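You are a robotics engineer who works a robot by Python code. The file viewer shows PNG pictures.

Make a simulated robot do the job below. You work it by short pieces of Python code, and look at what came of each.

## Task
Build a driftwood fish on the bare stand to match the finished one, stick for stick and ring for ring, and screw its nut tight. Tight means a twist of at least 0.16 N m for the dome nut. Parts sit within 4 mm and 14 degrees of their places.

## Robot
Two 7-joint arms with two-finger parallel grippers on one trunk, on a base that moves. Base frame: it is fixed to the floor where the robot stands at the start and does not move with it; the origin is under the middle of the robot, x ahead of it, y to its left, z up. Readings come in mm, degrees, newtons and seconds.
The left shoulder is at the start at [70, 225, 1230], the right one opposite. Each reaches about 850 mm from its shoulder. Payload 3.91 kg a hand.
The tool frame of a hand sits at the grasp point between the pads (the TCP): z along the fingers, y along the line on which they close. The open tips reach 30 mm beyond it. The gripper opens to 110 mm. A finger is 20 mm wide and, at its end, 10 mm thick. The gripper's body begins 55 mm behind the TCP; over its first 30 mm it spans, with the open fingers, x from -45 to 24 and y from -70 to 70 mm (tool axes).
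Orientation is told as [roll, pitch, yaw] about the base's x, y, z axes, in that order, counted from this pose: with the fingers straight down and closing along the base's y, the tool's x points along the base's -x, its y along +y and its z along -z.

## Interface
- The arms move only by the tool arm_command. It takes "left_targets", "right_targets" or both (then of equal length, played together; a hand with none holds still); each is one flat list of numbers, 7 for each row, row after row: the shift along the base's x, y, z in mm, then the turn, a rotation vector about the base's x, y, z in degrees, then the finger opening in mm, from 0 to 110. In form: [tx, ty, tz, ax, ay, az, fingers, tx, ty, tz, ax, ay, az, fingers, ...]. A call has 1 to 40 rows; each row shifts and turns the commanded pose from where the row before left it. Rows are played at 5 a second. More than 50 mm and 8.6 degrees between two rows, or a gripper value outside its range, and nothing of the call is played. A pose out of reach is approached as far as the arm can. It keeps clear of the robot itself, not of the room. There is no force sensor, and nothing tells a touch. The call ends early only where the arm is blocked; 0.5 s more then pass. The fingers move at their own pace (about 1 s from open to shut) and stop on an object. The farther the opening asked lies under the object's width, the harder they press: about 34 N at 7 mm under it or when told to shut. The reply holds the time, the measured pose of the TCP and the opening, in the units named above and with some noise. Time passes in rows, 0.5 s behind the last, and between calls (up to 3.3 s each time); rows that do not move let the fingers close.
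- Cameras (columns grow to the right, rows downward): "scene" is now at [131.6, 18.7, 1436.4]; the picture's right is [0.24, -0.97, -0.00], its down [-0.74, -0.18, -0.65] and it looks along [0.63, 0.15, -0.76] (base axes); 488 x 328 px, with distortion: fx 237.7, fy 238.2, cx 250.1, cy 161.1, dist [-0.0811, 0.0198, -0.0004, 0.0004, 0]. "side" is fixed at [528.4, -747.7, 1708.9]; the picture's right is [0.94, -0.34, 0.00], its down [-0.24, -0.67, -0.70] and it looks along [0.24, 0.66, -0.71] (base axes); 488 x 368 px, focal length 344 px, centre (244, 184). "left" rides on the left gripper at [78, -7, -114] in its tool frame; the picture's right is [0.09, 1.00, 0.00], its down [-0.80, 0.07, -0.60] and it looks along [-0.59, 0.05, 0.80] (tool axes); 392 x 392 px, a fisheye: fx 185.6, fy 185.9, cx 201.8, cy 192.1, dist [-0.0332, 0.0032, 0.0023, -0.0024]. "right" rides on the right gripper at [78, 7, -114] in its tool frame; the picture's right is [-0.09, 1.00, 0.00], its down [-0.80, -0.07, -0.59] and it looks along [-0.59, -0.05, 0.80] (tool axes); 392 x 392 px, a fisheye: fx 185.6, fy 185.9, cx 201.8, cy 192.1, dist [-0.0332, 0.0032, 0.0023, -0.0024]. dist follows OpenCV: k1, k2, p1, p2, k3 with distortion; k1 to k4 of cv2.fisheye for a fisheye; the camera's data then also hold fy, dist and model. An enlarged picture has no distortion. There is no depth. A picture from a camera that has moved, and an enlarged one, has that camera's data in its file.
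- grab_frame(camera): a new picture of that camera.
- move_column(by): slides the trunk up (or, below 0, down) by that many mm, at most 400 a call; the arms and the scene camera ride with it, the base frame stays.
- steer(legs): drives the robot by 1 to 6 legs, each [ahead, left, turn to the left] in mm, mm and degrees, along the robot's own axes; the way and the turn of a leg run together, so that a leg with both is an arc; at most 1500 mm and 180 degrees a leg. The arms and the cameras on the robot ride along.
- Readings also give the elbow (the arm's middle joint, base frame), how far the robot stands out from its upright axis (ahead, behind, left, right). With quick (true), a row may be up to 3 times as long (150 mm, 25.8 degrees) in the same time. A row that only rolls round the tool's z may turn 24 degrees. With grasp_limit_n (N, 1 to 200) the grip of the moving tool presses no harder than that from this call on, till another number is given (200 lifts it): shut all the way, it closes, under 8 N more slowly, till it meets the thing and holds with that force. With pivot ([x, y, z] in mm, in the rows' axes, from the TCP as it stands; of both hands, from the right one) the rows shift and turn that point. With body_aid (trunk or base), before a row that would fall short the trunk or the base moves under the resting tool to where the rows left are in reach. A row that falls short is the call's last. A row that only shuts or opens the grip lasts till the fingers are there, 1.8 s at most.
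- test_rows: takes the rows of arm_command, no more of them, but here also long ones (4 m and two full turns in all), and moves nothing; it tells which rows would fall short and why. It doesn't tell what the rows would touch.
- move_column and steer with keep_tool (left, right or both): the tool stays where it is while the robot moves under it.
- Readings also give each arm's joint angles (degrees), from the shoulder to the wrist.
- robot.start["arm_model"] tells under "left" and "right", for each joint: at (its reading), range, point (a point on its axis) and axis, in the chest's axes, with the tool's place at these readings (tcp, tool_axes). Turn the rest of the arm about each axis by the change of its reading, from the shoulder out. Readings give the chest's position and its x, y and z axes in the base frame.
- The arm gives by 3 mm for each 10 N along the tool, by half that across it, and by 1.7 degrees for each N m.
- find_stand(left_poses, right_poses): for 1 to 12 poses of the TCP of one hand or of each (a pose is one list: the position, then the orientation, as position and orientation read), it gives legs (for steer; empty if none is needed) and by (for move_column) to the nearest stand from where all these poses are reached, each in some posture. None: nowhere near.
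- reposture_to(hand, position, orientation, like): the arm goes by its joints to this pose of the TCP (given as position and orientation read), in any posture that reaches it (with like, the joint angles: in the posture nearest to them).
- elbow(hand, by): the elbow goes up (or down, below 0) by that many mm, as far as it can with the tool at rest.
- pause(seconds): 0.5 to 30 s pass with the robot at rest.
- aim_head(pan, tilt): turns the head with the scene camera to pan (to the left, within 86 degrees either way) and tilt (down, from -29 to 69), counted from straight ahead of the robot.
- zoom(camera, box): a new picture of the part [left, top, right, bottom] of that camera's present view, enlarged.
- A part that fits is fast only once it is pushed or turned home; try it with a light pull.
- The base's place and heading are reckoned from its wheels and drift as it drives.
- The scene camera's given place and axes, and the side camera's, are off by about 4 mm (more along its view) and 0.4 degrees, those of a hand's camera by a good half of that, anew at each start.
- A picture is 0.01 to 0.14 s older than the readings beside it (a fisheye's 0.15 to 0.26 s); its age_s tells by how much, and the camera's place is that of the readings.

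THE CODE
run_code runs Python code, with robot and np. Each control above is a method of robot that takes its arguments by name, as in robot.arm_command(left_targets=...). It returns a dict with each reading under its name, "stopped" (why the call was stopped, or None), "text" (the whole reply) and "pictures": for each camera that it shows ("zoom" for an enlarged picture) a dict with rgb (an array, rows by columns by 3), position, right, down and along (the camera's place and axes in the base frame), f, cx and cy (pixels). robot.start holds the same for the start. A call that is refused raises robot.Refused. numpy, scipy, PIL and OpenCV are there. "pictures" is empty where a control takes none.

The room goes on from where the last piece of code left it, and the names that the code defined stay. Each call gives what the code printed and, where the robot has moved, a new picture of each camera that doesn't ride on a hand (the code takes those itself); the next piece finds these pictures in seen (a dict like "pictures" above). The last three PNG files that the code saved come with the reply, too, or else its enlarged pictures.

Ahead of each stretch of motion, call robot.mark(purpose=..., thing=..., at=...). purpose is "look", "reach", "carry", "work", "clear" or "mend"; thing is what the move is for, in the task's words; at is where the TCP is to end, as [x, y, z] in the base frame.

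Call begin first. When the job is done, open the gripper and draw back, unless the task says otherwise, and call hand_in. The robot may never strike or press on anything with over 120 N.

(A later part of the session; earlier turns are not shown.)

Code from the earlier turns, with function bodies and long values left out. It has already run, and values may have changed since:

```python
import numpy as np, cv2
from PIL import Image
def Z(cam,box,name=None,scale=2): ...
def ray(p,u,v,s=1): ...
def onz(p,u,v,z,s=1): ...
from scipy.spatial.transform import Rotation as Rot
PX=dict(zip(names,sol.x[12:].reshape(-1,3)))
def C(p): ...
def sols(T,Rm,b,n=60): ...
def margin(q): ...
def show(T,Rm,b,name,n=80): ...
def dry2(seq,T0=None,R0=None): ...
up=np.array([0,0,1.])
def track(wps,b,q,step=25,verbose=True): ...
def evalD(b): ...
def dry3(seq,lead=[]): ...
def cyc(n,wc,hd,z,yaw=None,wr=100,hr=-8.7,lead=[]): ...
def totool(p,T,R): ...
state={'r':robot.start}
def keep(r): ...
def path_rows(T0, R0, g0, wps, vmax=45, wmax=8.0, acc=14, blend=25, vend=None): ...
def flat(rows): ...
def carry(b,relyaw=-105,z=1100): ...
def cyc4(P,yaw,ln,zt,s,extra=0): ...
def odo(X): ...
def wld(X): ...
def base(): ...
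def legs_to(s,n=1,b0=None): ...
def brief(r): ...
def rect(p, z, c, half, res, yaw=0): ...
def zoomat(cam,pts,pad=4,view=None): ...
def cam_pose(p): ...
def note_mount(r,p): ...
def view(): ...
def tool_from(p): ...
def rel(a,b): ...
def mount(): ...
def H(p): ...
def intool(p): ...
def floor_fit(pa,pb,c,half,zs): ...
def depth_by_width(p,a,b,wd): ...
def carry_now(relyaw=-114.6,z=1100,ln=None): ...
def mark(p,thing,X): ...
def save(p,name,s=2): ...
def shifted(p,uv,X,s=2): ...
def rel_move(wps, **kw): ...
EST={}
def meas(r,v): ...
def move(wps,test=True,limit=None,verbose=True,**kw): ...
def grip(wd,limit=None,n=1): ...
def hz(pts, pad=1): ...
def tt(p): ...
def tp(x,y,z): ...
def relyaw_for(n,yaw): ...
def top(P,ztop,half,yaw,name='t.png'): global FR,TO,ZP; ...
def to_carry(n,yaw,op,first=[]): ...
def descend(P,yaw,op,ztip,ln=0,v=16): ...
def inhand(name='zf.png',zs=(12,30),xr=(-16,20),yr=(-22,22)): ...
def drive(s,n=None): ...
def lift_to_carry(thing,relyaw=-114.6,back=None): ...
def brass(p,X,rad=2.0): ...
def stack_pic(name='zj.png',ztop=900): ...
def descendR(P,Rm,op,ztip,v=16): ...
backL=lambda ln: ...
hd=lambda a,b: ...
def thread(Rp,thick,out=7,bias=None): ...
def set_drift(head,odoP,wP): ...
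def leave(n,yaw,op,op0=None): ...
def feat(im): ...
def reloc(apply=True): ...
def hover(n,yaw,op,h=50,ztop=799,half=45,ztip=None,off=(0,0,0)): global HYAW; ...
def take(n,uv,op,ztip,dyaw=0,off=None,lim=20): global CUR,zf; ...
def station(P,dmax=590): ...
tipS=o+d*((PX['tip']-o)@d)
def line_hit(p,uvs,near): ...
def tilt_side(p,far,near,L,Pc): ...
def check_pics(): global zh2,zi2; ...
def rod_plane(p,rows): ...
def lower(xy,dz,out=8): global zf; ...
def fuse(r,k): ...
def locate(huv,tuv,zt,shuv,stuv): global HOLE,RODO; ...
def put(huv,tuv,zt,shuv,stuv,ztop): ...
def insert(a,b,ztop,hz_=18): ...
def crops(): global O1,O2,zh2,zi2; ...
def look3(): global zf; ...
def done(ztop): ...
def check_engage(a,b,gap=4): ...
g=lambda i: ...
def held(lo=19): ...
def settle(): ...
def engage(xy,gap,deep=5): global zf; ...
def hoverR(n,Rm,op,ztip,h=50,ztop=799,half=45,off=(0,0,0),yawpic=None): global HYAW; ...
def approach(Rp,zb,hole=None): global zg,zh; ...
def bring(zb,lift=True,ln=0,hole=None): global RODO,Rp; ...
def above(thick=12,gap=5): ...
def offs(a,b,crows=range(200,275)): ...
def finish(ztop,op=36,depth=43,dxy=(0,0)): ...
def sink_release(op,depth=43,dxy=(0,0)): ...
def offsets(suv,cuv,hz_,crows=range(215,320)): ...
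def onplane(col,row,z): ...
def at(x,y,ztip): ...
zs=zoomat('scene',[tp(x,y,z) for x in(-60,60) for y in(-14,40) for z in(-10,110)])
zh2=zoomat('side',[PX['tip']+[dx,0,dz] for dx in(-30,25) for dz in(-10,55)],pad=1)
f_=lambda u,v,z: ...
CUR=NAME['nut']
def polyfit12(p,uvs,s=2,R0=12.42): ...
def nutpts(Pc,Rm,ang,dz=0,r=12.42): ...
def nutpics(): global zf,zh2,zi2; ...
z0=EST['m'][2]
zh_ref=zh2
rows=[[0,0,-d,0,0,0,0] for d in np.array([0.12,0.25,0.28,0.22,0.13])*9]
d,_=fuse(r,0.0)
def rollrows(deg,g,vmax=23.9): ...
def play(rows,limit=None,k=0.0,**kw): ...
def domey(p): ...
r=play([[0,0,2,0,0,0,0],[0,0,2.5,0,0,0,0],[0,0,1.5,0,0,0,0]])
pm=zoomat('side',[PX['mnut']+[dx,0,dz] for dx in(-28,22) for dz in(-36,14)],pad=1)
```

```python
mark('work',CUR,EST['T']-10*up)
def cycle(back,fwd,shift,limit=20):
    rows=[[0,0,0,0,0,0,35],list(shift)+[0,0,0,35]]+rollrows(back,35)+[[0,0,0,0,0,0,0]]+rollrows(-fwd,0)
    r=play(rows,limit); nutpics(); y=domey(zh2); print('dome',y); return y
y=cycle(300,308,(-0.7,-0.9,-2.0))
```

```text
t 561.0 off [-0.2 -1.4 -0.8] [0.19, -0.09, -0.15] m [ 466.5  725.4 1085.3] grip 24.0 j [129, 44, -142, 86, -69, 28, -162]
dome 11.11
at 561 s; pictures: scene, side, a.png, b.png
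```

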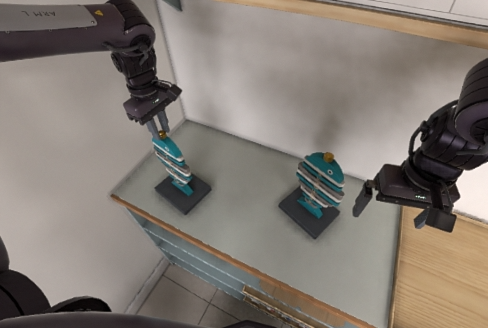

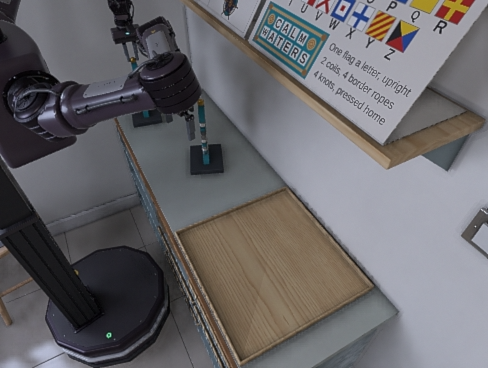

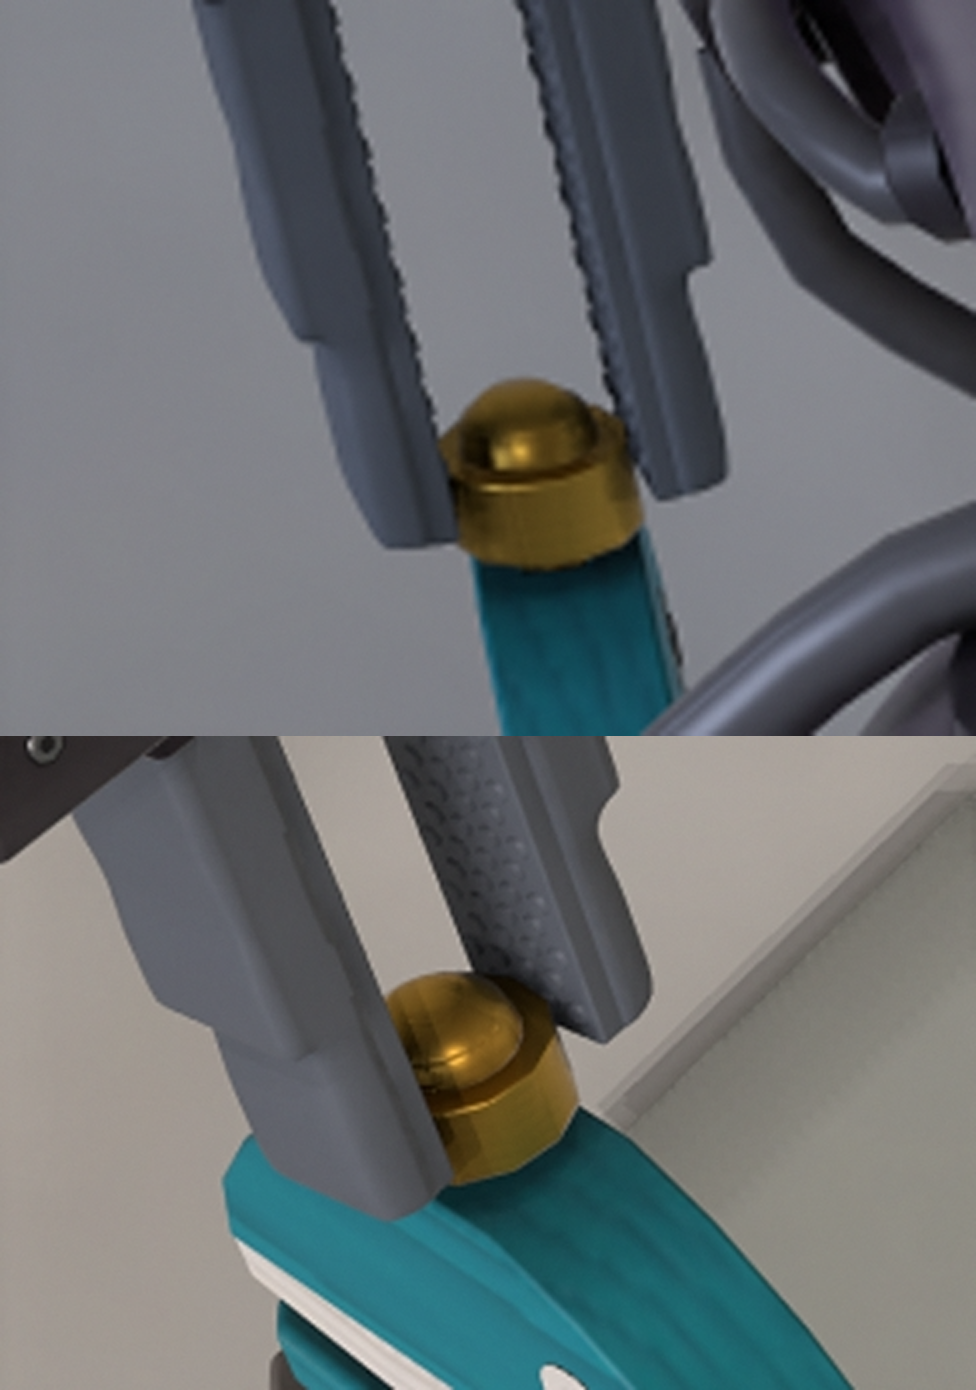

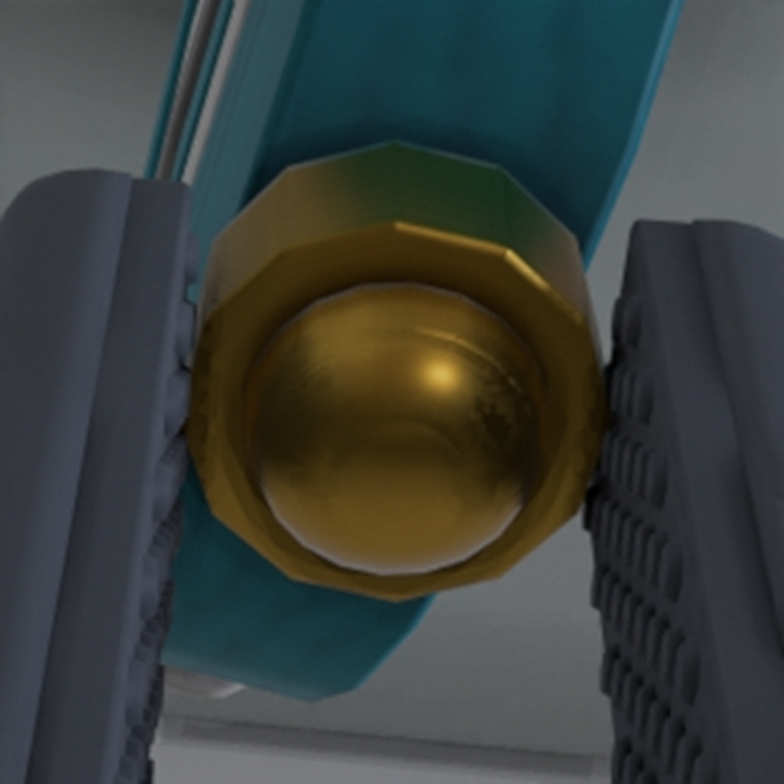

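```python
plate0=zoomat('scene',[odo(PX['foot'])+[dx,dy,0] for dx in(-95,95) for dy in(-95,95)]); ys=[11.74,y]
for i in range(3):
    d=EST['m']-EST['T']
    y=cycle(326,326,(0.3*d[0],0.3*d[1],-0.9)); ys.append(y)
print(ys)
```

```text
t 569.4 off [-0.1 -1.3 -0.6] [0.01, -0.21, -0.06] m [ 466.5  725.1 1084.6] grip 22.5 j [129, 44, -142, 86, -69, 28, -162]
dome 10.01
t 578.1 off [-0.2 -1.8 -0.5] [0.06, -0.25, -0.42] m [ 466.4  724.1 1083.8] grip 22.8 j [128, 46, -140, 86, -70, 27, -163]
dome 9.17
t 587.4 off [-2.4  1.   0.4] [0.53, 0.06, 0.09] m [ 464.1  726.4 1083.8] grip 0.1 j [129, 45, -142, 86, -69, 27, -162]
dome 3.69
[11.74, np.float64(11.11), np.float64(10.01), np.float64(9.17), np.float64(3.69)]
at 587 s; pictures: scene, side, a.png, b.png
```

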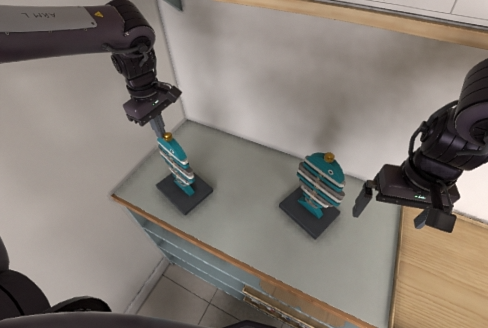

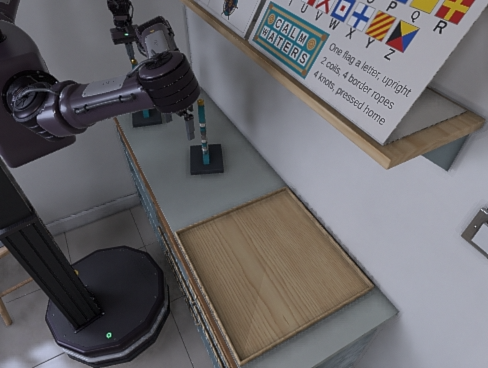

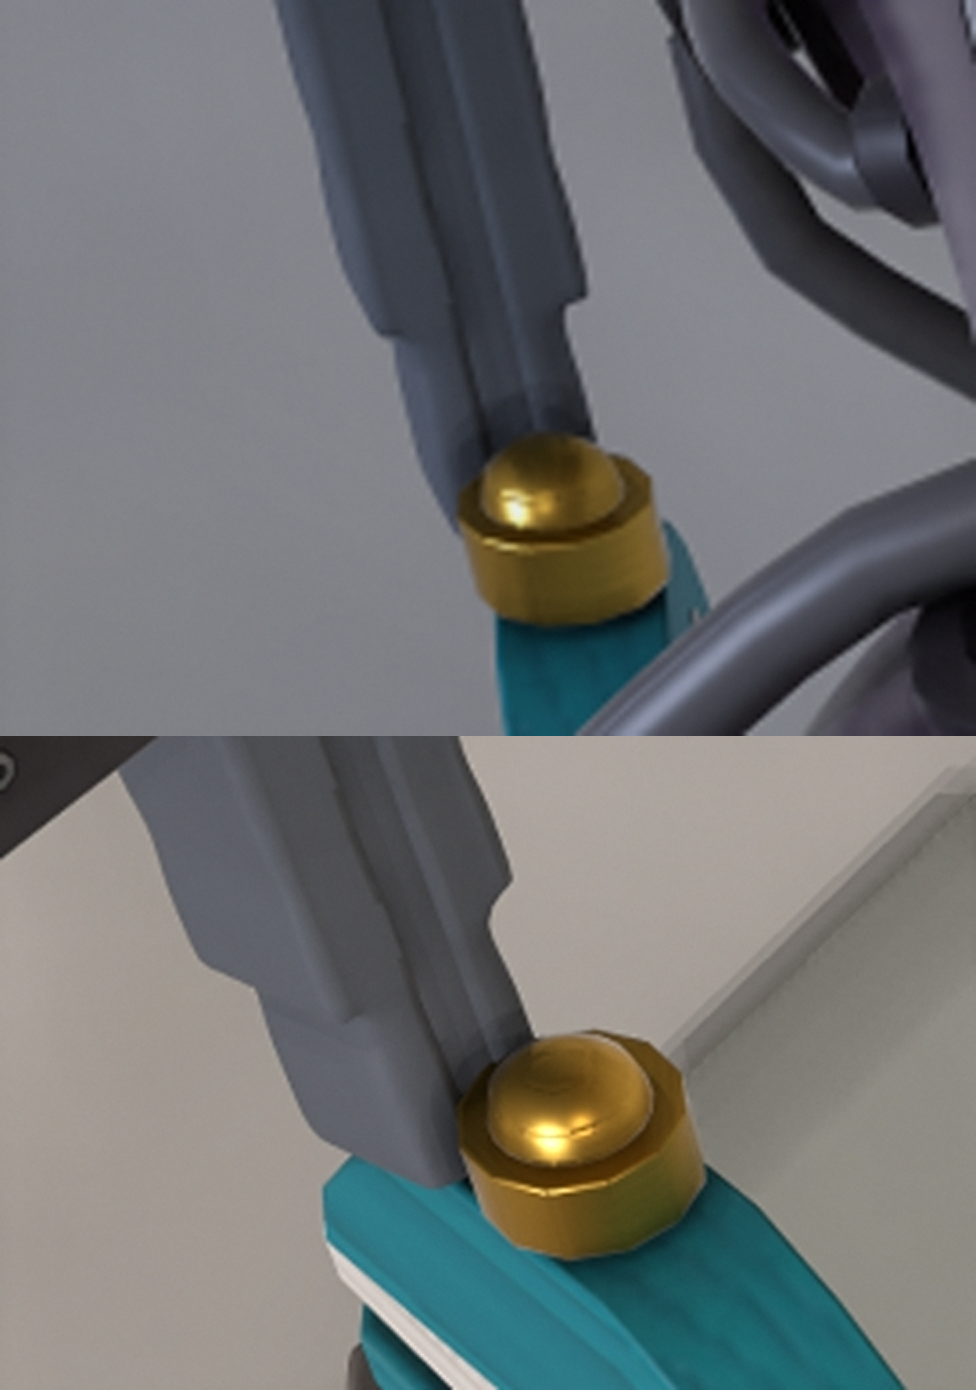

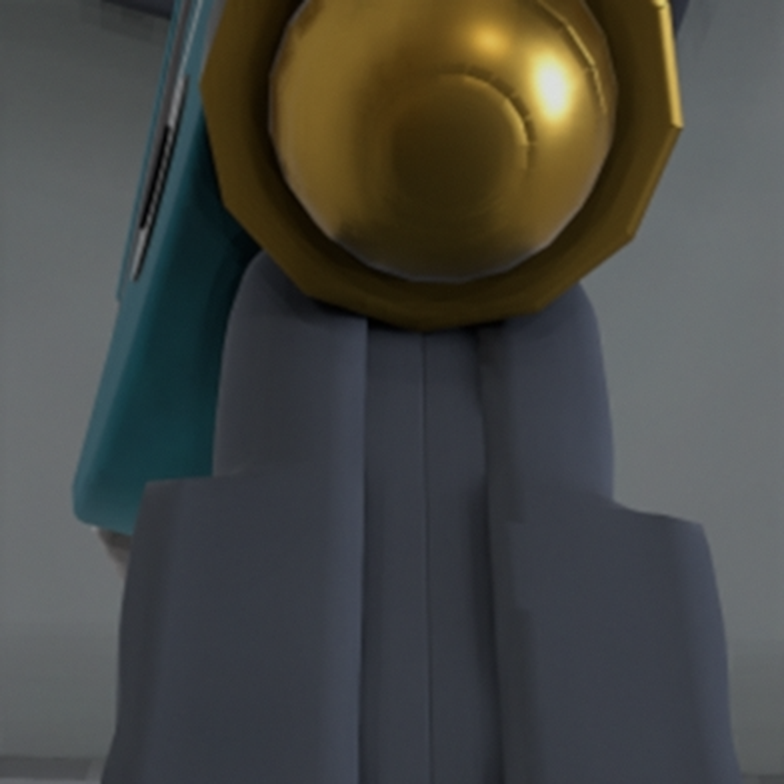

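```python
plate1=zoomat('scene',[odo(PX['foot'])+[dx,dy,0] for dx in(-95,95) for dy in(-95,95)])
Image.fromarray(np.hstack([cv2.resize(p['rgb'],None,fx=1.5,fy=1.5,interpolation=cv2.INTER_CUBIC) for p in (plate0,plate1)])).save('a.png')
p=zoomat('scene',[odo(PX['foot'])+[dx,dy,dz] for dx in(-80,80) for dy in(-80,80) for dz in (-20,290)]); save(p,'b.png')
ps=zoomat('side',[PX['foot']+[dx,dy,dz] for dx in(-80,80) for dy in(-80,80) for dz in (-30,290)]); save(ps,'c.png')
print(state['r']['text'])
```

```text
t: 587.4
left_position: [463.5, 725.8, 1083.9]
left_orientation: [0.0, -0.5, 101.4]
left_gripper_width: 0.1
left_joint angles: [128.8, 44.7, -141.9, 86.2, -69.4, 27.2, -162.0]
left_elbow: [182.9, 653.2, 1421.9]
right_position: [599.9, 171.4, 1102.4]
right_orientation: [0.0, 0.1, 27.5]
right_gripper_width: 109.8
right_joint angles: [118.5, 50.3, -107.9, 123.0, -84.0, 17.3, 160.8]
right_elbow: [585.9, -120.9, 1387.3]
left joints allow a turn about the tool's z of: [10.0, -340.0]
trunk travel left (down, up): [-790.0, 150.0]
robot x, y, heading: [153.9, 159.3, 27.6]
stands out: [595.0, 265.0, 509.0, 513.0]
chest position: [160.4, 160.7, 1295.1]
chest axes: [[0.8868, 0.462, -0.0039], [-0.4621, 0.8869, -0.0018], [0.0026, 0.0034, 1.0]]
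head pan, tilt: [13.6, 49.3]
at 587 s; pictures: a.png, b.png, c.png
```

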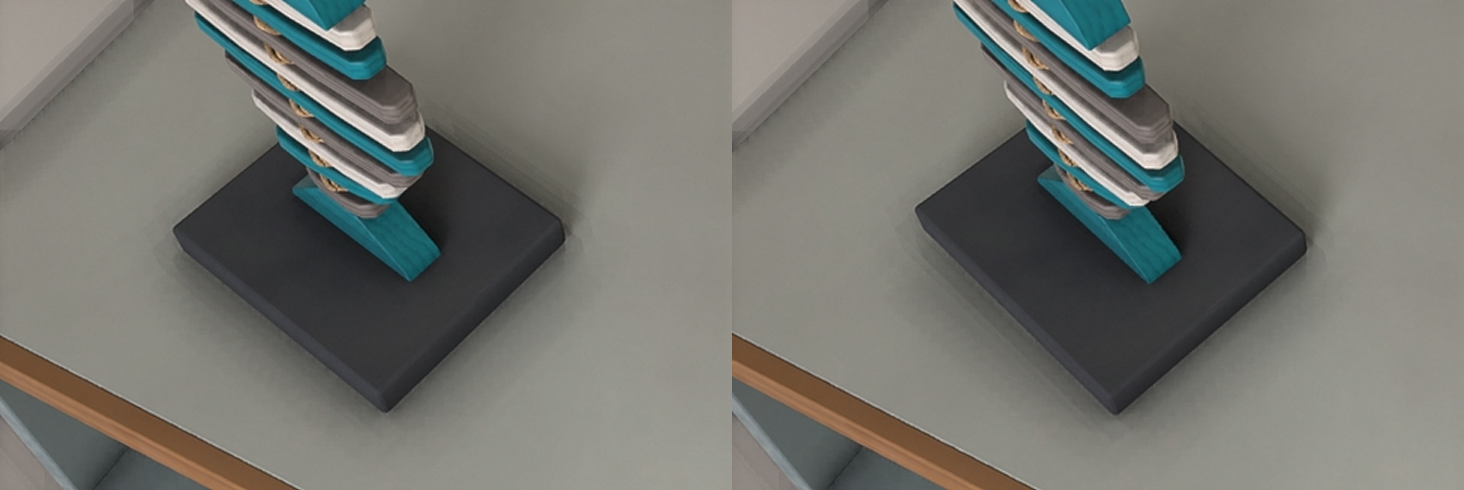

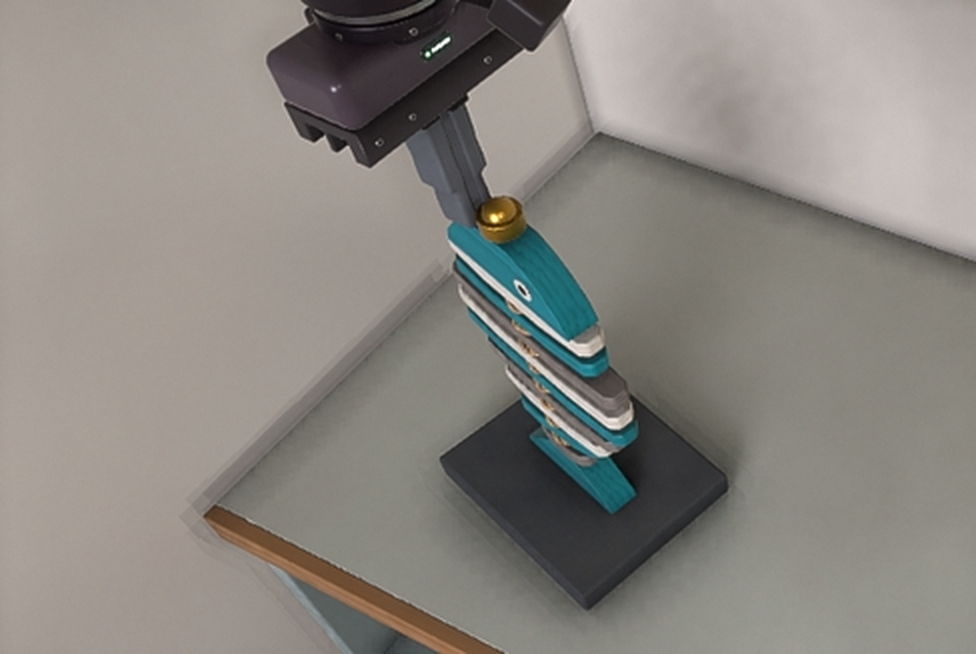

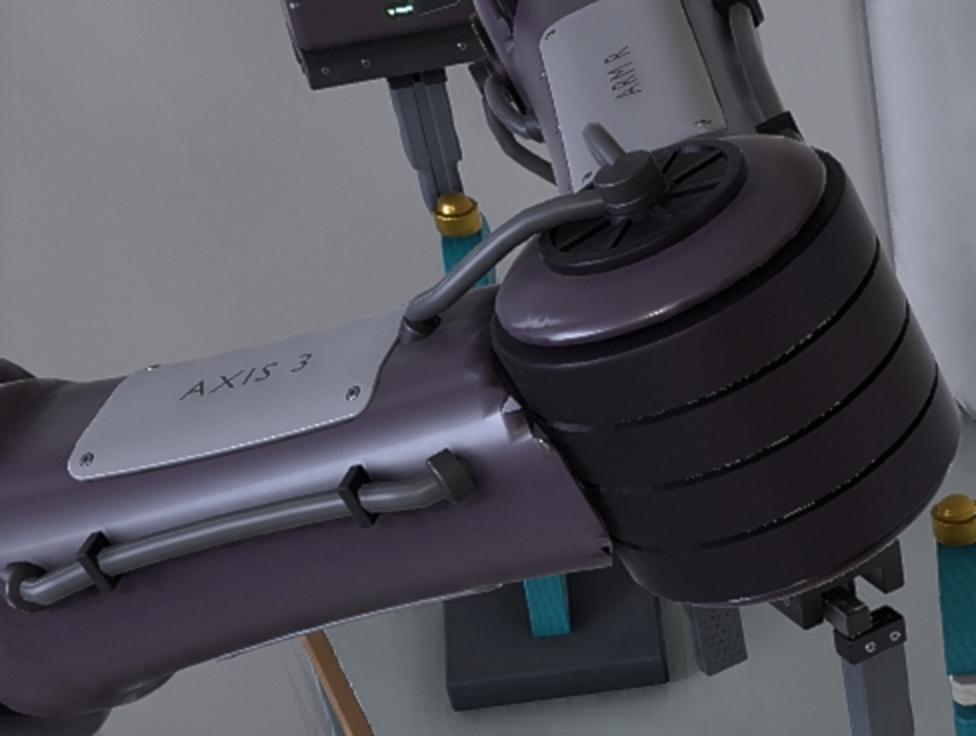

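```python
zf=hz([tp(x,y,z) for x in(5,40) for y in(-16,16) for z in(10,34)]); save(zf,'a.png')
ZP_=PX['p_nl'][2]
for nm,p,pts in (('before',plate0,[(174,230),(386,396),(564,222)]),('after',plate1,[(184,210),(384,398),(573,232)])):
    P=np.array([onz(p,u,v,800,1.5) for u,v in pts]); print(nm,P.round(1).tolist(),'sides',np.linalg.norm(P[0]-P[1]).round(1),np.linalg.norm(P[2]-P[1]).round(1),'yaws',np.degrees(np.arctan2(*(P[0]-P[1])[1::-1])).round(1),np.degrees(np.arctan2(*(P[2]-P[1])[1::-1])).round(1))
```

```text
before [[395.4, 803.4, 800.0], [407.3, 642.1, 800.0], [534.2, 651.9, 800.0]] sides 161.7 127.3 yaws 94.2 4.4
after [[404.8, 811.2, 800.0], [404.5, 643.0, 800.0], [531.7, 644.8, 800.0]] sides 168.2 127.2 yaws 89.9 0.8
at 587 s; pictures: a.png
```

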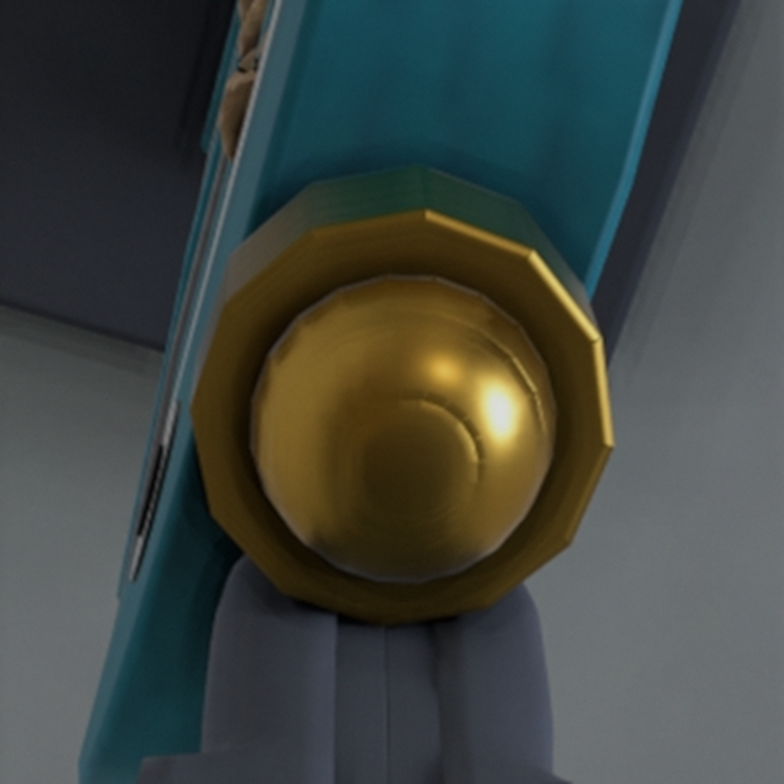

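```python
c,z,ang=polyfit12(zf,[(427,211),(534,251),(601,339),(613,447),(571,545),(389,626),(283,595),(210,512),(192,406),(226,303),(315,228)]); print(c,z,ang)
mark('mend','stand',EST['T']-24*EST['R'][:,0])
v=np.array([0,1.,0]); r=play([list(v*d)+[0,0,0,0] for d in (1.5,3,3.5,3.5,3,2.5,2,2,2,1.5)]); settle()
plate2=zoomat('scene',[odo(PX['foot'])+[dx,dy,0] for dx in(-95,95) for dy in(-95,95)]); save(plate2,'c.png',1.5) if False else Image.fromarray(cv2.resize(plate2['rgb'],None,fx=1.5,fy=1.5,interpolation=cv2.INTER_CUBIC)).save('c.png')
nutpics(); zf=hz([tp(x,y,z) for x in(8,46) for y in(-22,12) for z in(10,34)]); save(zf,'b.png'); print(domey(zh2))
```

```text
at z=20 [22.3 -0.2] 12.7
[23.5 -0.4] 17.100113783852578 0.27052190237024615
t 589.6 off [-2.2  0.1  0.7] [0.09, -0.05, -0.06] m [ 464.3  750.  1084.1] grip 0.1 j [128, 44, -143, 81, -69, 30, -166]
settled by [-0.1  0.1  0.1]
6.77
at 590 s; pictures: scene, side, c.png, a.png, b.png
```

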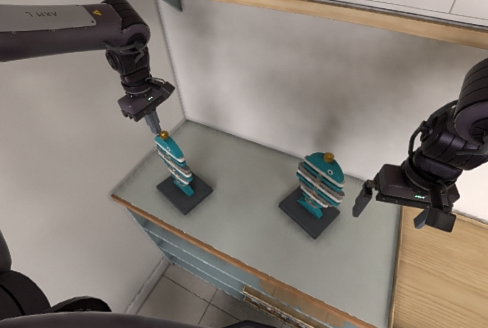

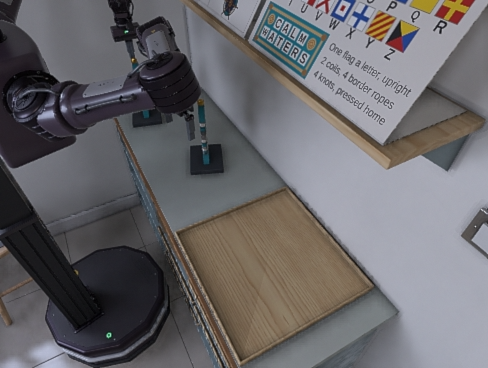

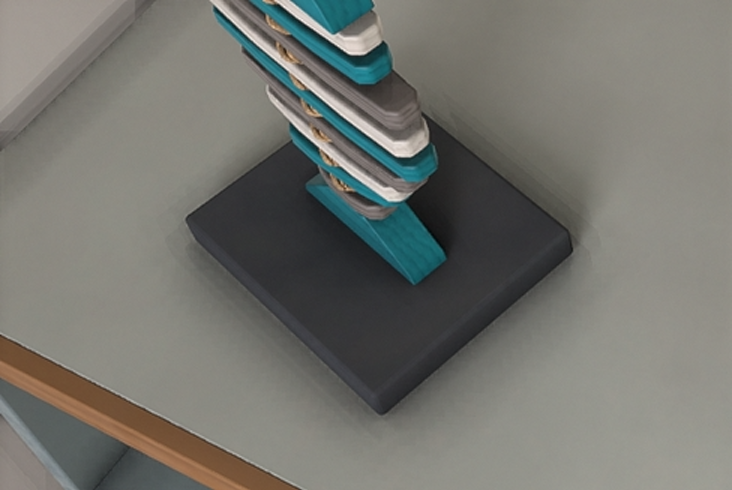

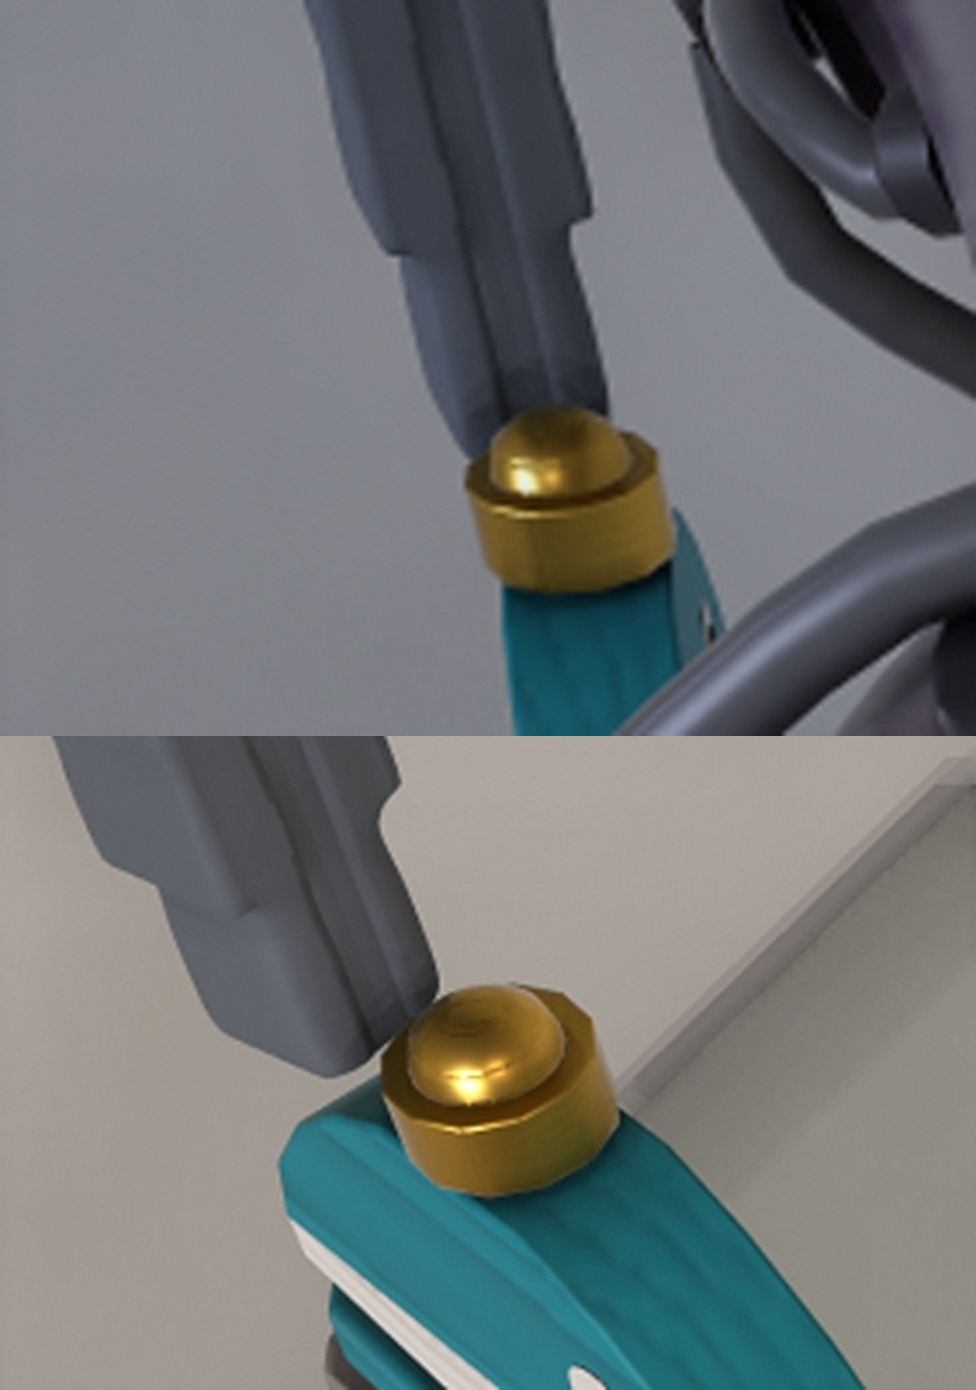

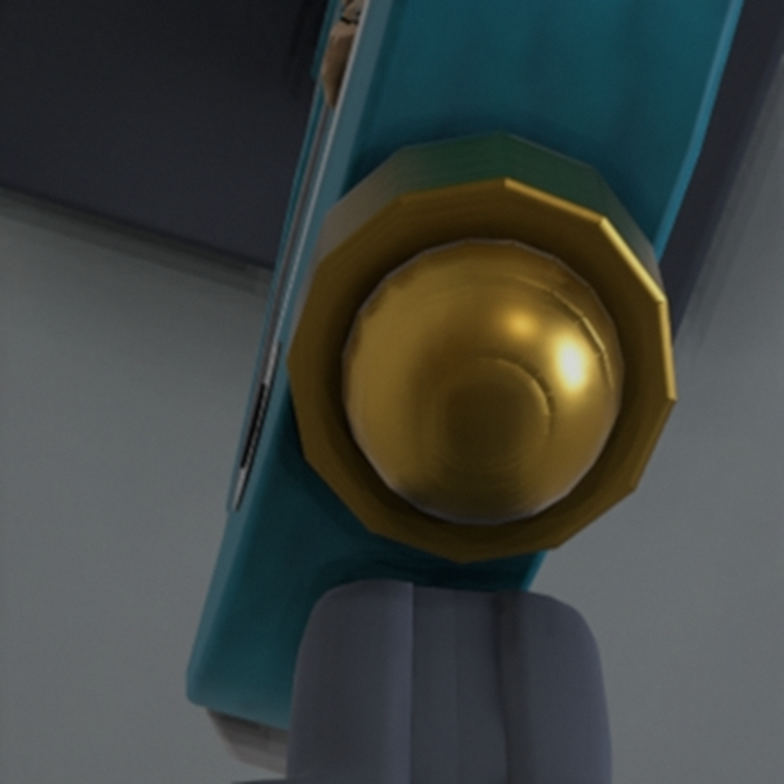

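```python
pa=zoomat('scene',[np.array([468,722,0.])+[dx,dy,z] for dx in(-12,12) for dy in(-58,58) for z in(1000,1068)],pad=1); save(pa,'a.png')
Mn=odo(PX['mnut']); pb=zoomat('scene',[np.r_[Mn[:2],0]+[dx,dy,z] for dx in(-12,12) for dy in(-60,60) for z in(995,1068)],pad=1); save(pb,'b.png')
print(polyfit12(zf,[(505,179),(605,217),(667,299),(677,401),(636,490),(560,547),(465,563),(370,533),(303,455),(288,358),(321,268),(403,197)]))
```

```text
at z=20 [28.4 -0.2] 12.05
(array([27.,  0.]), np.float64(24.059780746297633), np.float64(0.6814018394271258))
at 590 s; pictures: a.png, b.png
```

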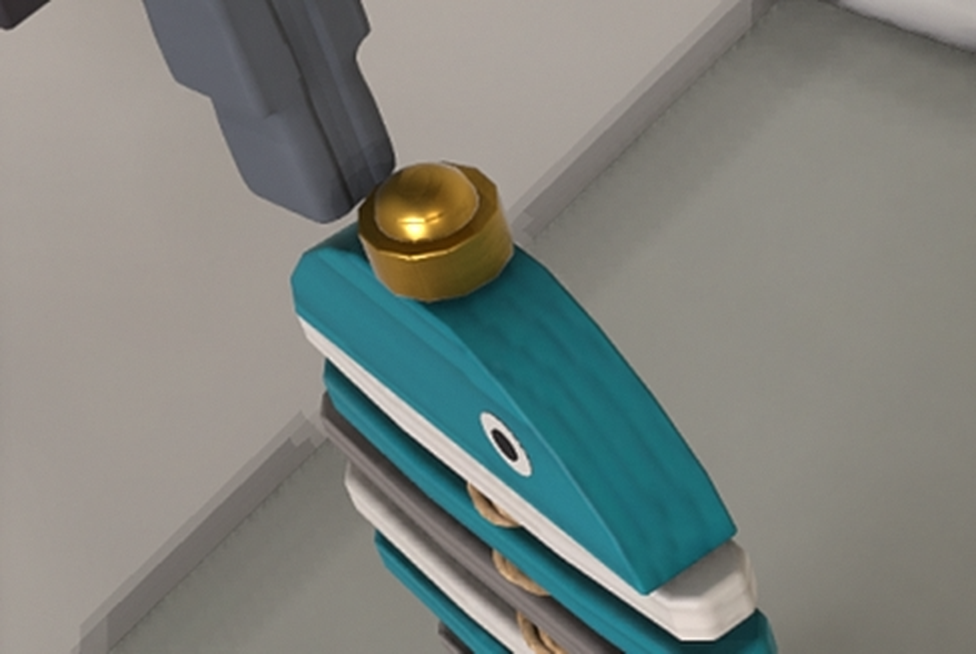

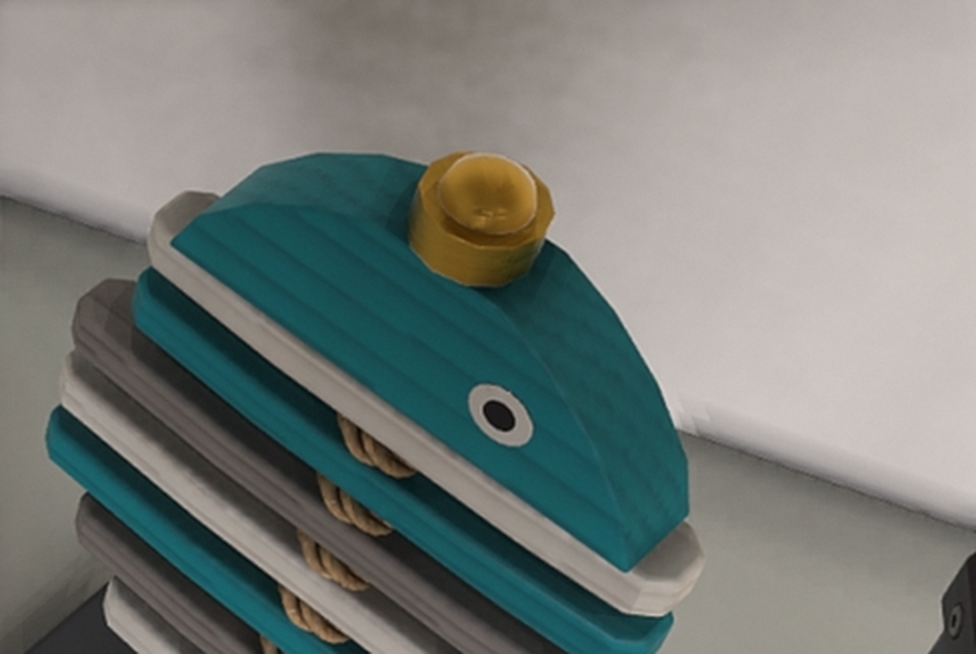

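```python
def nutgap(p,far,nf,nb,ctr,bot,zb=1003):
    A,B,Cc=[onz(p,*uv,zb,2) for uv in (far,nf,nb)]; M=(A+Cc)/2
    o,d=ray(p,*ctr,2); t=((M-o)[:2]@d[:2])/(d[:2]@d[:2]); P=o+t*d
    o,d=ray(p,*bot,2); h=d[:2]/np.linalg.norm(d[:2]); t=((M-o)[:2]@h-12.2)/(d[:2]@h); Q=o+t*d
    print('len',np.linalg.norm(A-B).round(1),'wid',np.linalg.norm(B-Cc).round(1),'yaw',np.degrees(np.arctan2(*(A-B)[1::-1])).round(1),'M',M,'top face over base',(P-M).round(1),'bottom',(Q-M)[2].round(1))
nutgap(pa,(296,314),(645,596),(738,533),(428,211),(458,298))
nutgap(pb,(171,244),(625,573),(691,518),(486,201),(469,285))
```

```text
len 111.9 wid 21.2 yaw 89.7 M [ 468.   728.5 1003. ] top face over base [-0.5  0.2 55. ] bottom 44.0
len 112.6 wid 20.8 yaw 82.8 M [ 695.3  344.8 1003. ] top face over base [-0.1  0.5 53.2] bottom 42.8
at 590 s; pictures: none, as the robot has not moved
```

```python
save(zs,'a.png'); 
nutgap(zs,(290,258),(531,430),(592,388),(391,212),(391,212),1082)
for zb in (998,1003,1008): nutgap(pa,(296,314),(645,596),(738,533),(428.5,209),(458,298),zb)
ps=zoomat('side',[PX['tip']+[dx,0,dz] for dx in(-18,26) for dz in(-36,12)],pad=1); Image.fromarray(cv2.resize(ps['rgb'],None,fx=2.5,fy=2.5,interpolation=cv2.INTER_CUBIC)).save('b.png')
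ph=hz([tp(x,y,z) for x in(-30,85) for y in(-30,30) for z in(24,82)]); save(ph,'c.png')
```

```text
len 114.3 wid 21.3 yaw 92.8 M [ 437.6  730.2 1082. ] top face over base [-0.2  0.1 40.8] bottom 49.7
len 113.0 wid 21.4 yaw 89.7 M [470.1 733.4 998. ] top face over base [-0.3  0.1 56. ] bottom 44.3
len 111.9 wid 21.2 yaw 89.7 M [ 468.   728.5 1003. ] top face over base [-0.3  0.1 55.4] bottom 44.0
len 110.8 wid 21.0 yaw 89.7 M [ 466.   723.5 1008. ] top face over base [-0.3  0.1 54.9] bottom 43.6
at 590 s; pictures: a.png, b.png, c.png
```

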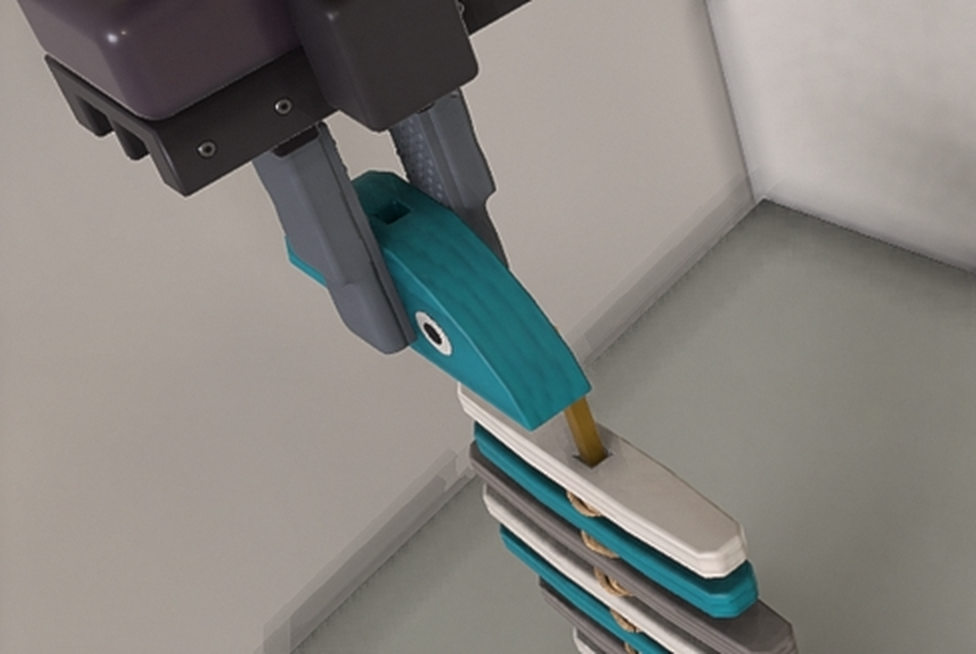

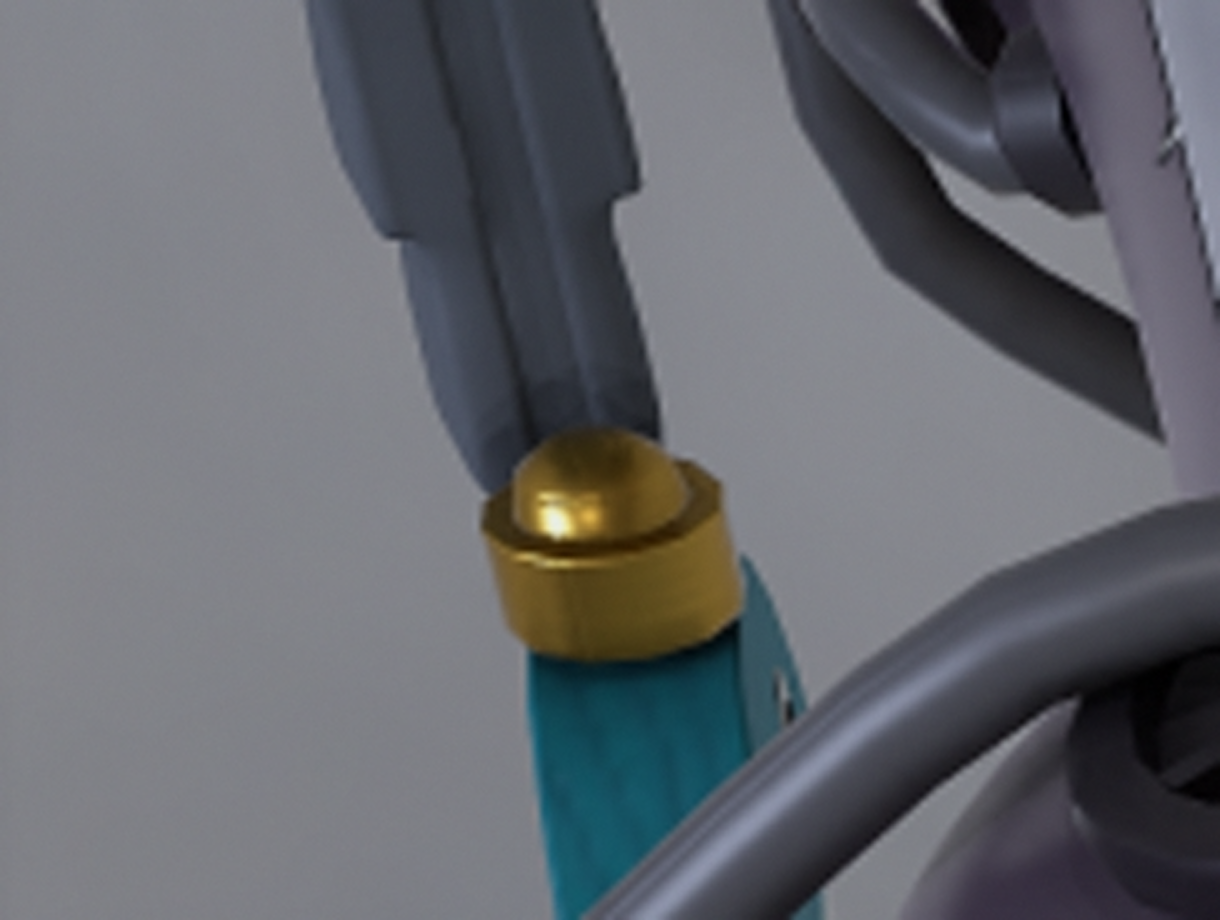

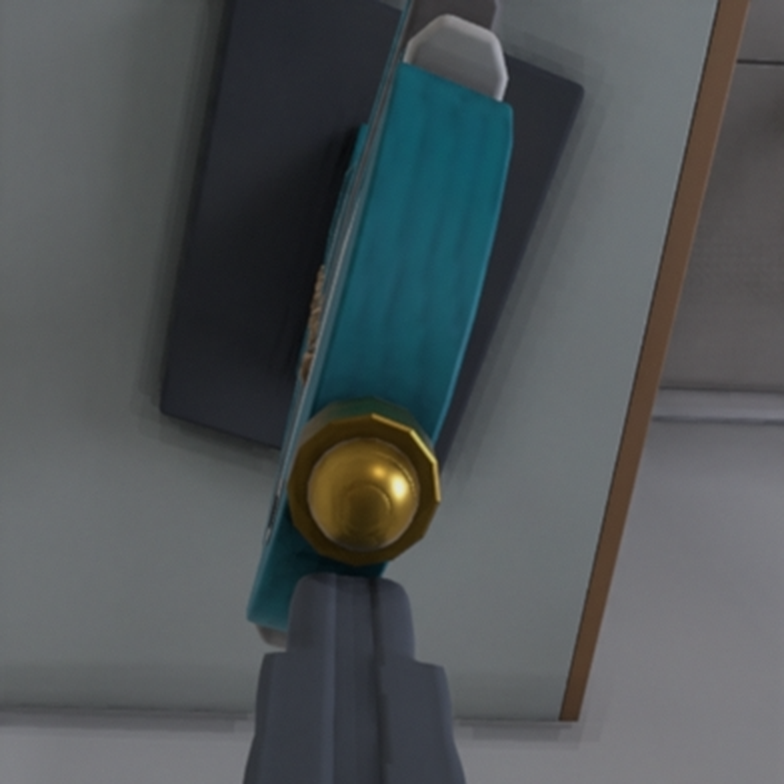

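```python
P=np.array([onz(plate2,u,v,800,1.5) for u,v in [(187,219),(381,397),(570,231)]]); P0=np.array([onz(plate0,u,v,800,1.5) for u,v in [(174,230),(386,396),(564,222)]])
print('centre shift',(P[0]+P[2])/2-(P0[0]+P0[2])/2,'yaw',np.degrees(np.arctan2(*(P[0]-P[1])[1::-1])),np.linalg.norm(P[0]-P[1]))
g=robot.grab_frame(camera='right')['pictures']['right']; save(g,'a.png')
Mn=np.array([695.3,344.8,1052.])
try:
    pr=zoomat('right',[Mn+[dx,dy,dz] for dx in(-25,25) for dy in(-35,35) for dz in(-25,18)],pad=1); save(pr,'b.png')
except Exception as e: print(e)
```

```text
centre shift [ 2.9 -2.5  0. ] yaw 90.48470472791281 160.699098764253
at 590 s; pictures: a.png, b.png
```

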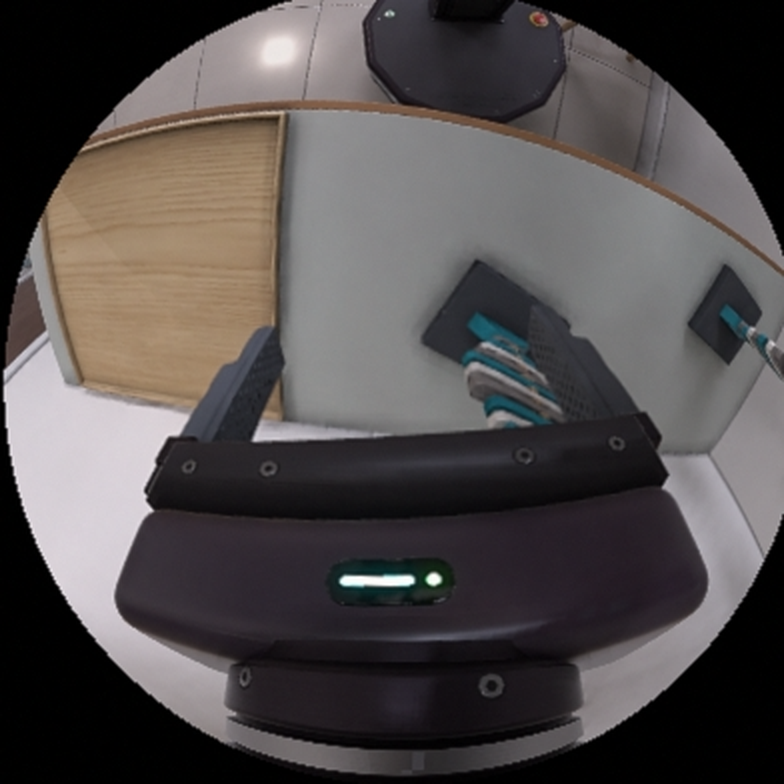

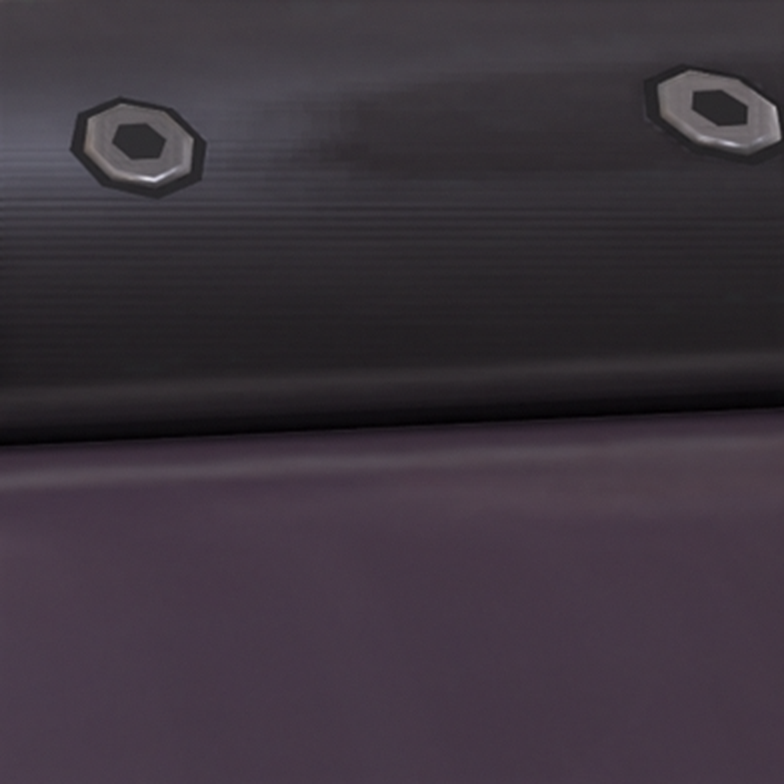

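```python
s1=Z('side',[186,138,230,178],'a.png'); s2=Z('side',[128,100,170,132],'b.png')
pm=zoomat('side',[PX['mnut']+[dx,0,dz] for dx in(-22,22) for dz in(-40,8)],pad=1); Image.fromarray(cv2.resize(pm['rgb'],None,fx=2.5,fy=2.5,interpolation=cv2.INTER_CUBIC)).save('c.png')
```

```text
9.20 times; it has an f, cx and cy of its own {'f': 3162.3, 'cx': 575.2, 'cy': 423.2}
11.50 times; it has an f, cx and cy of its own {'f': 3952.8, 'cx': 1336.5, 'cy': 966.0}
at 590 s; pictures: a.png, b.png, c.png
```

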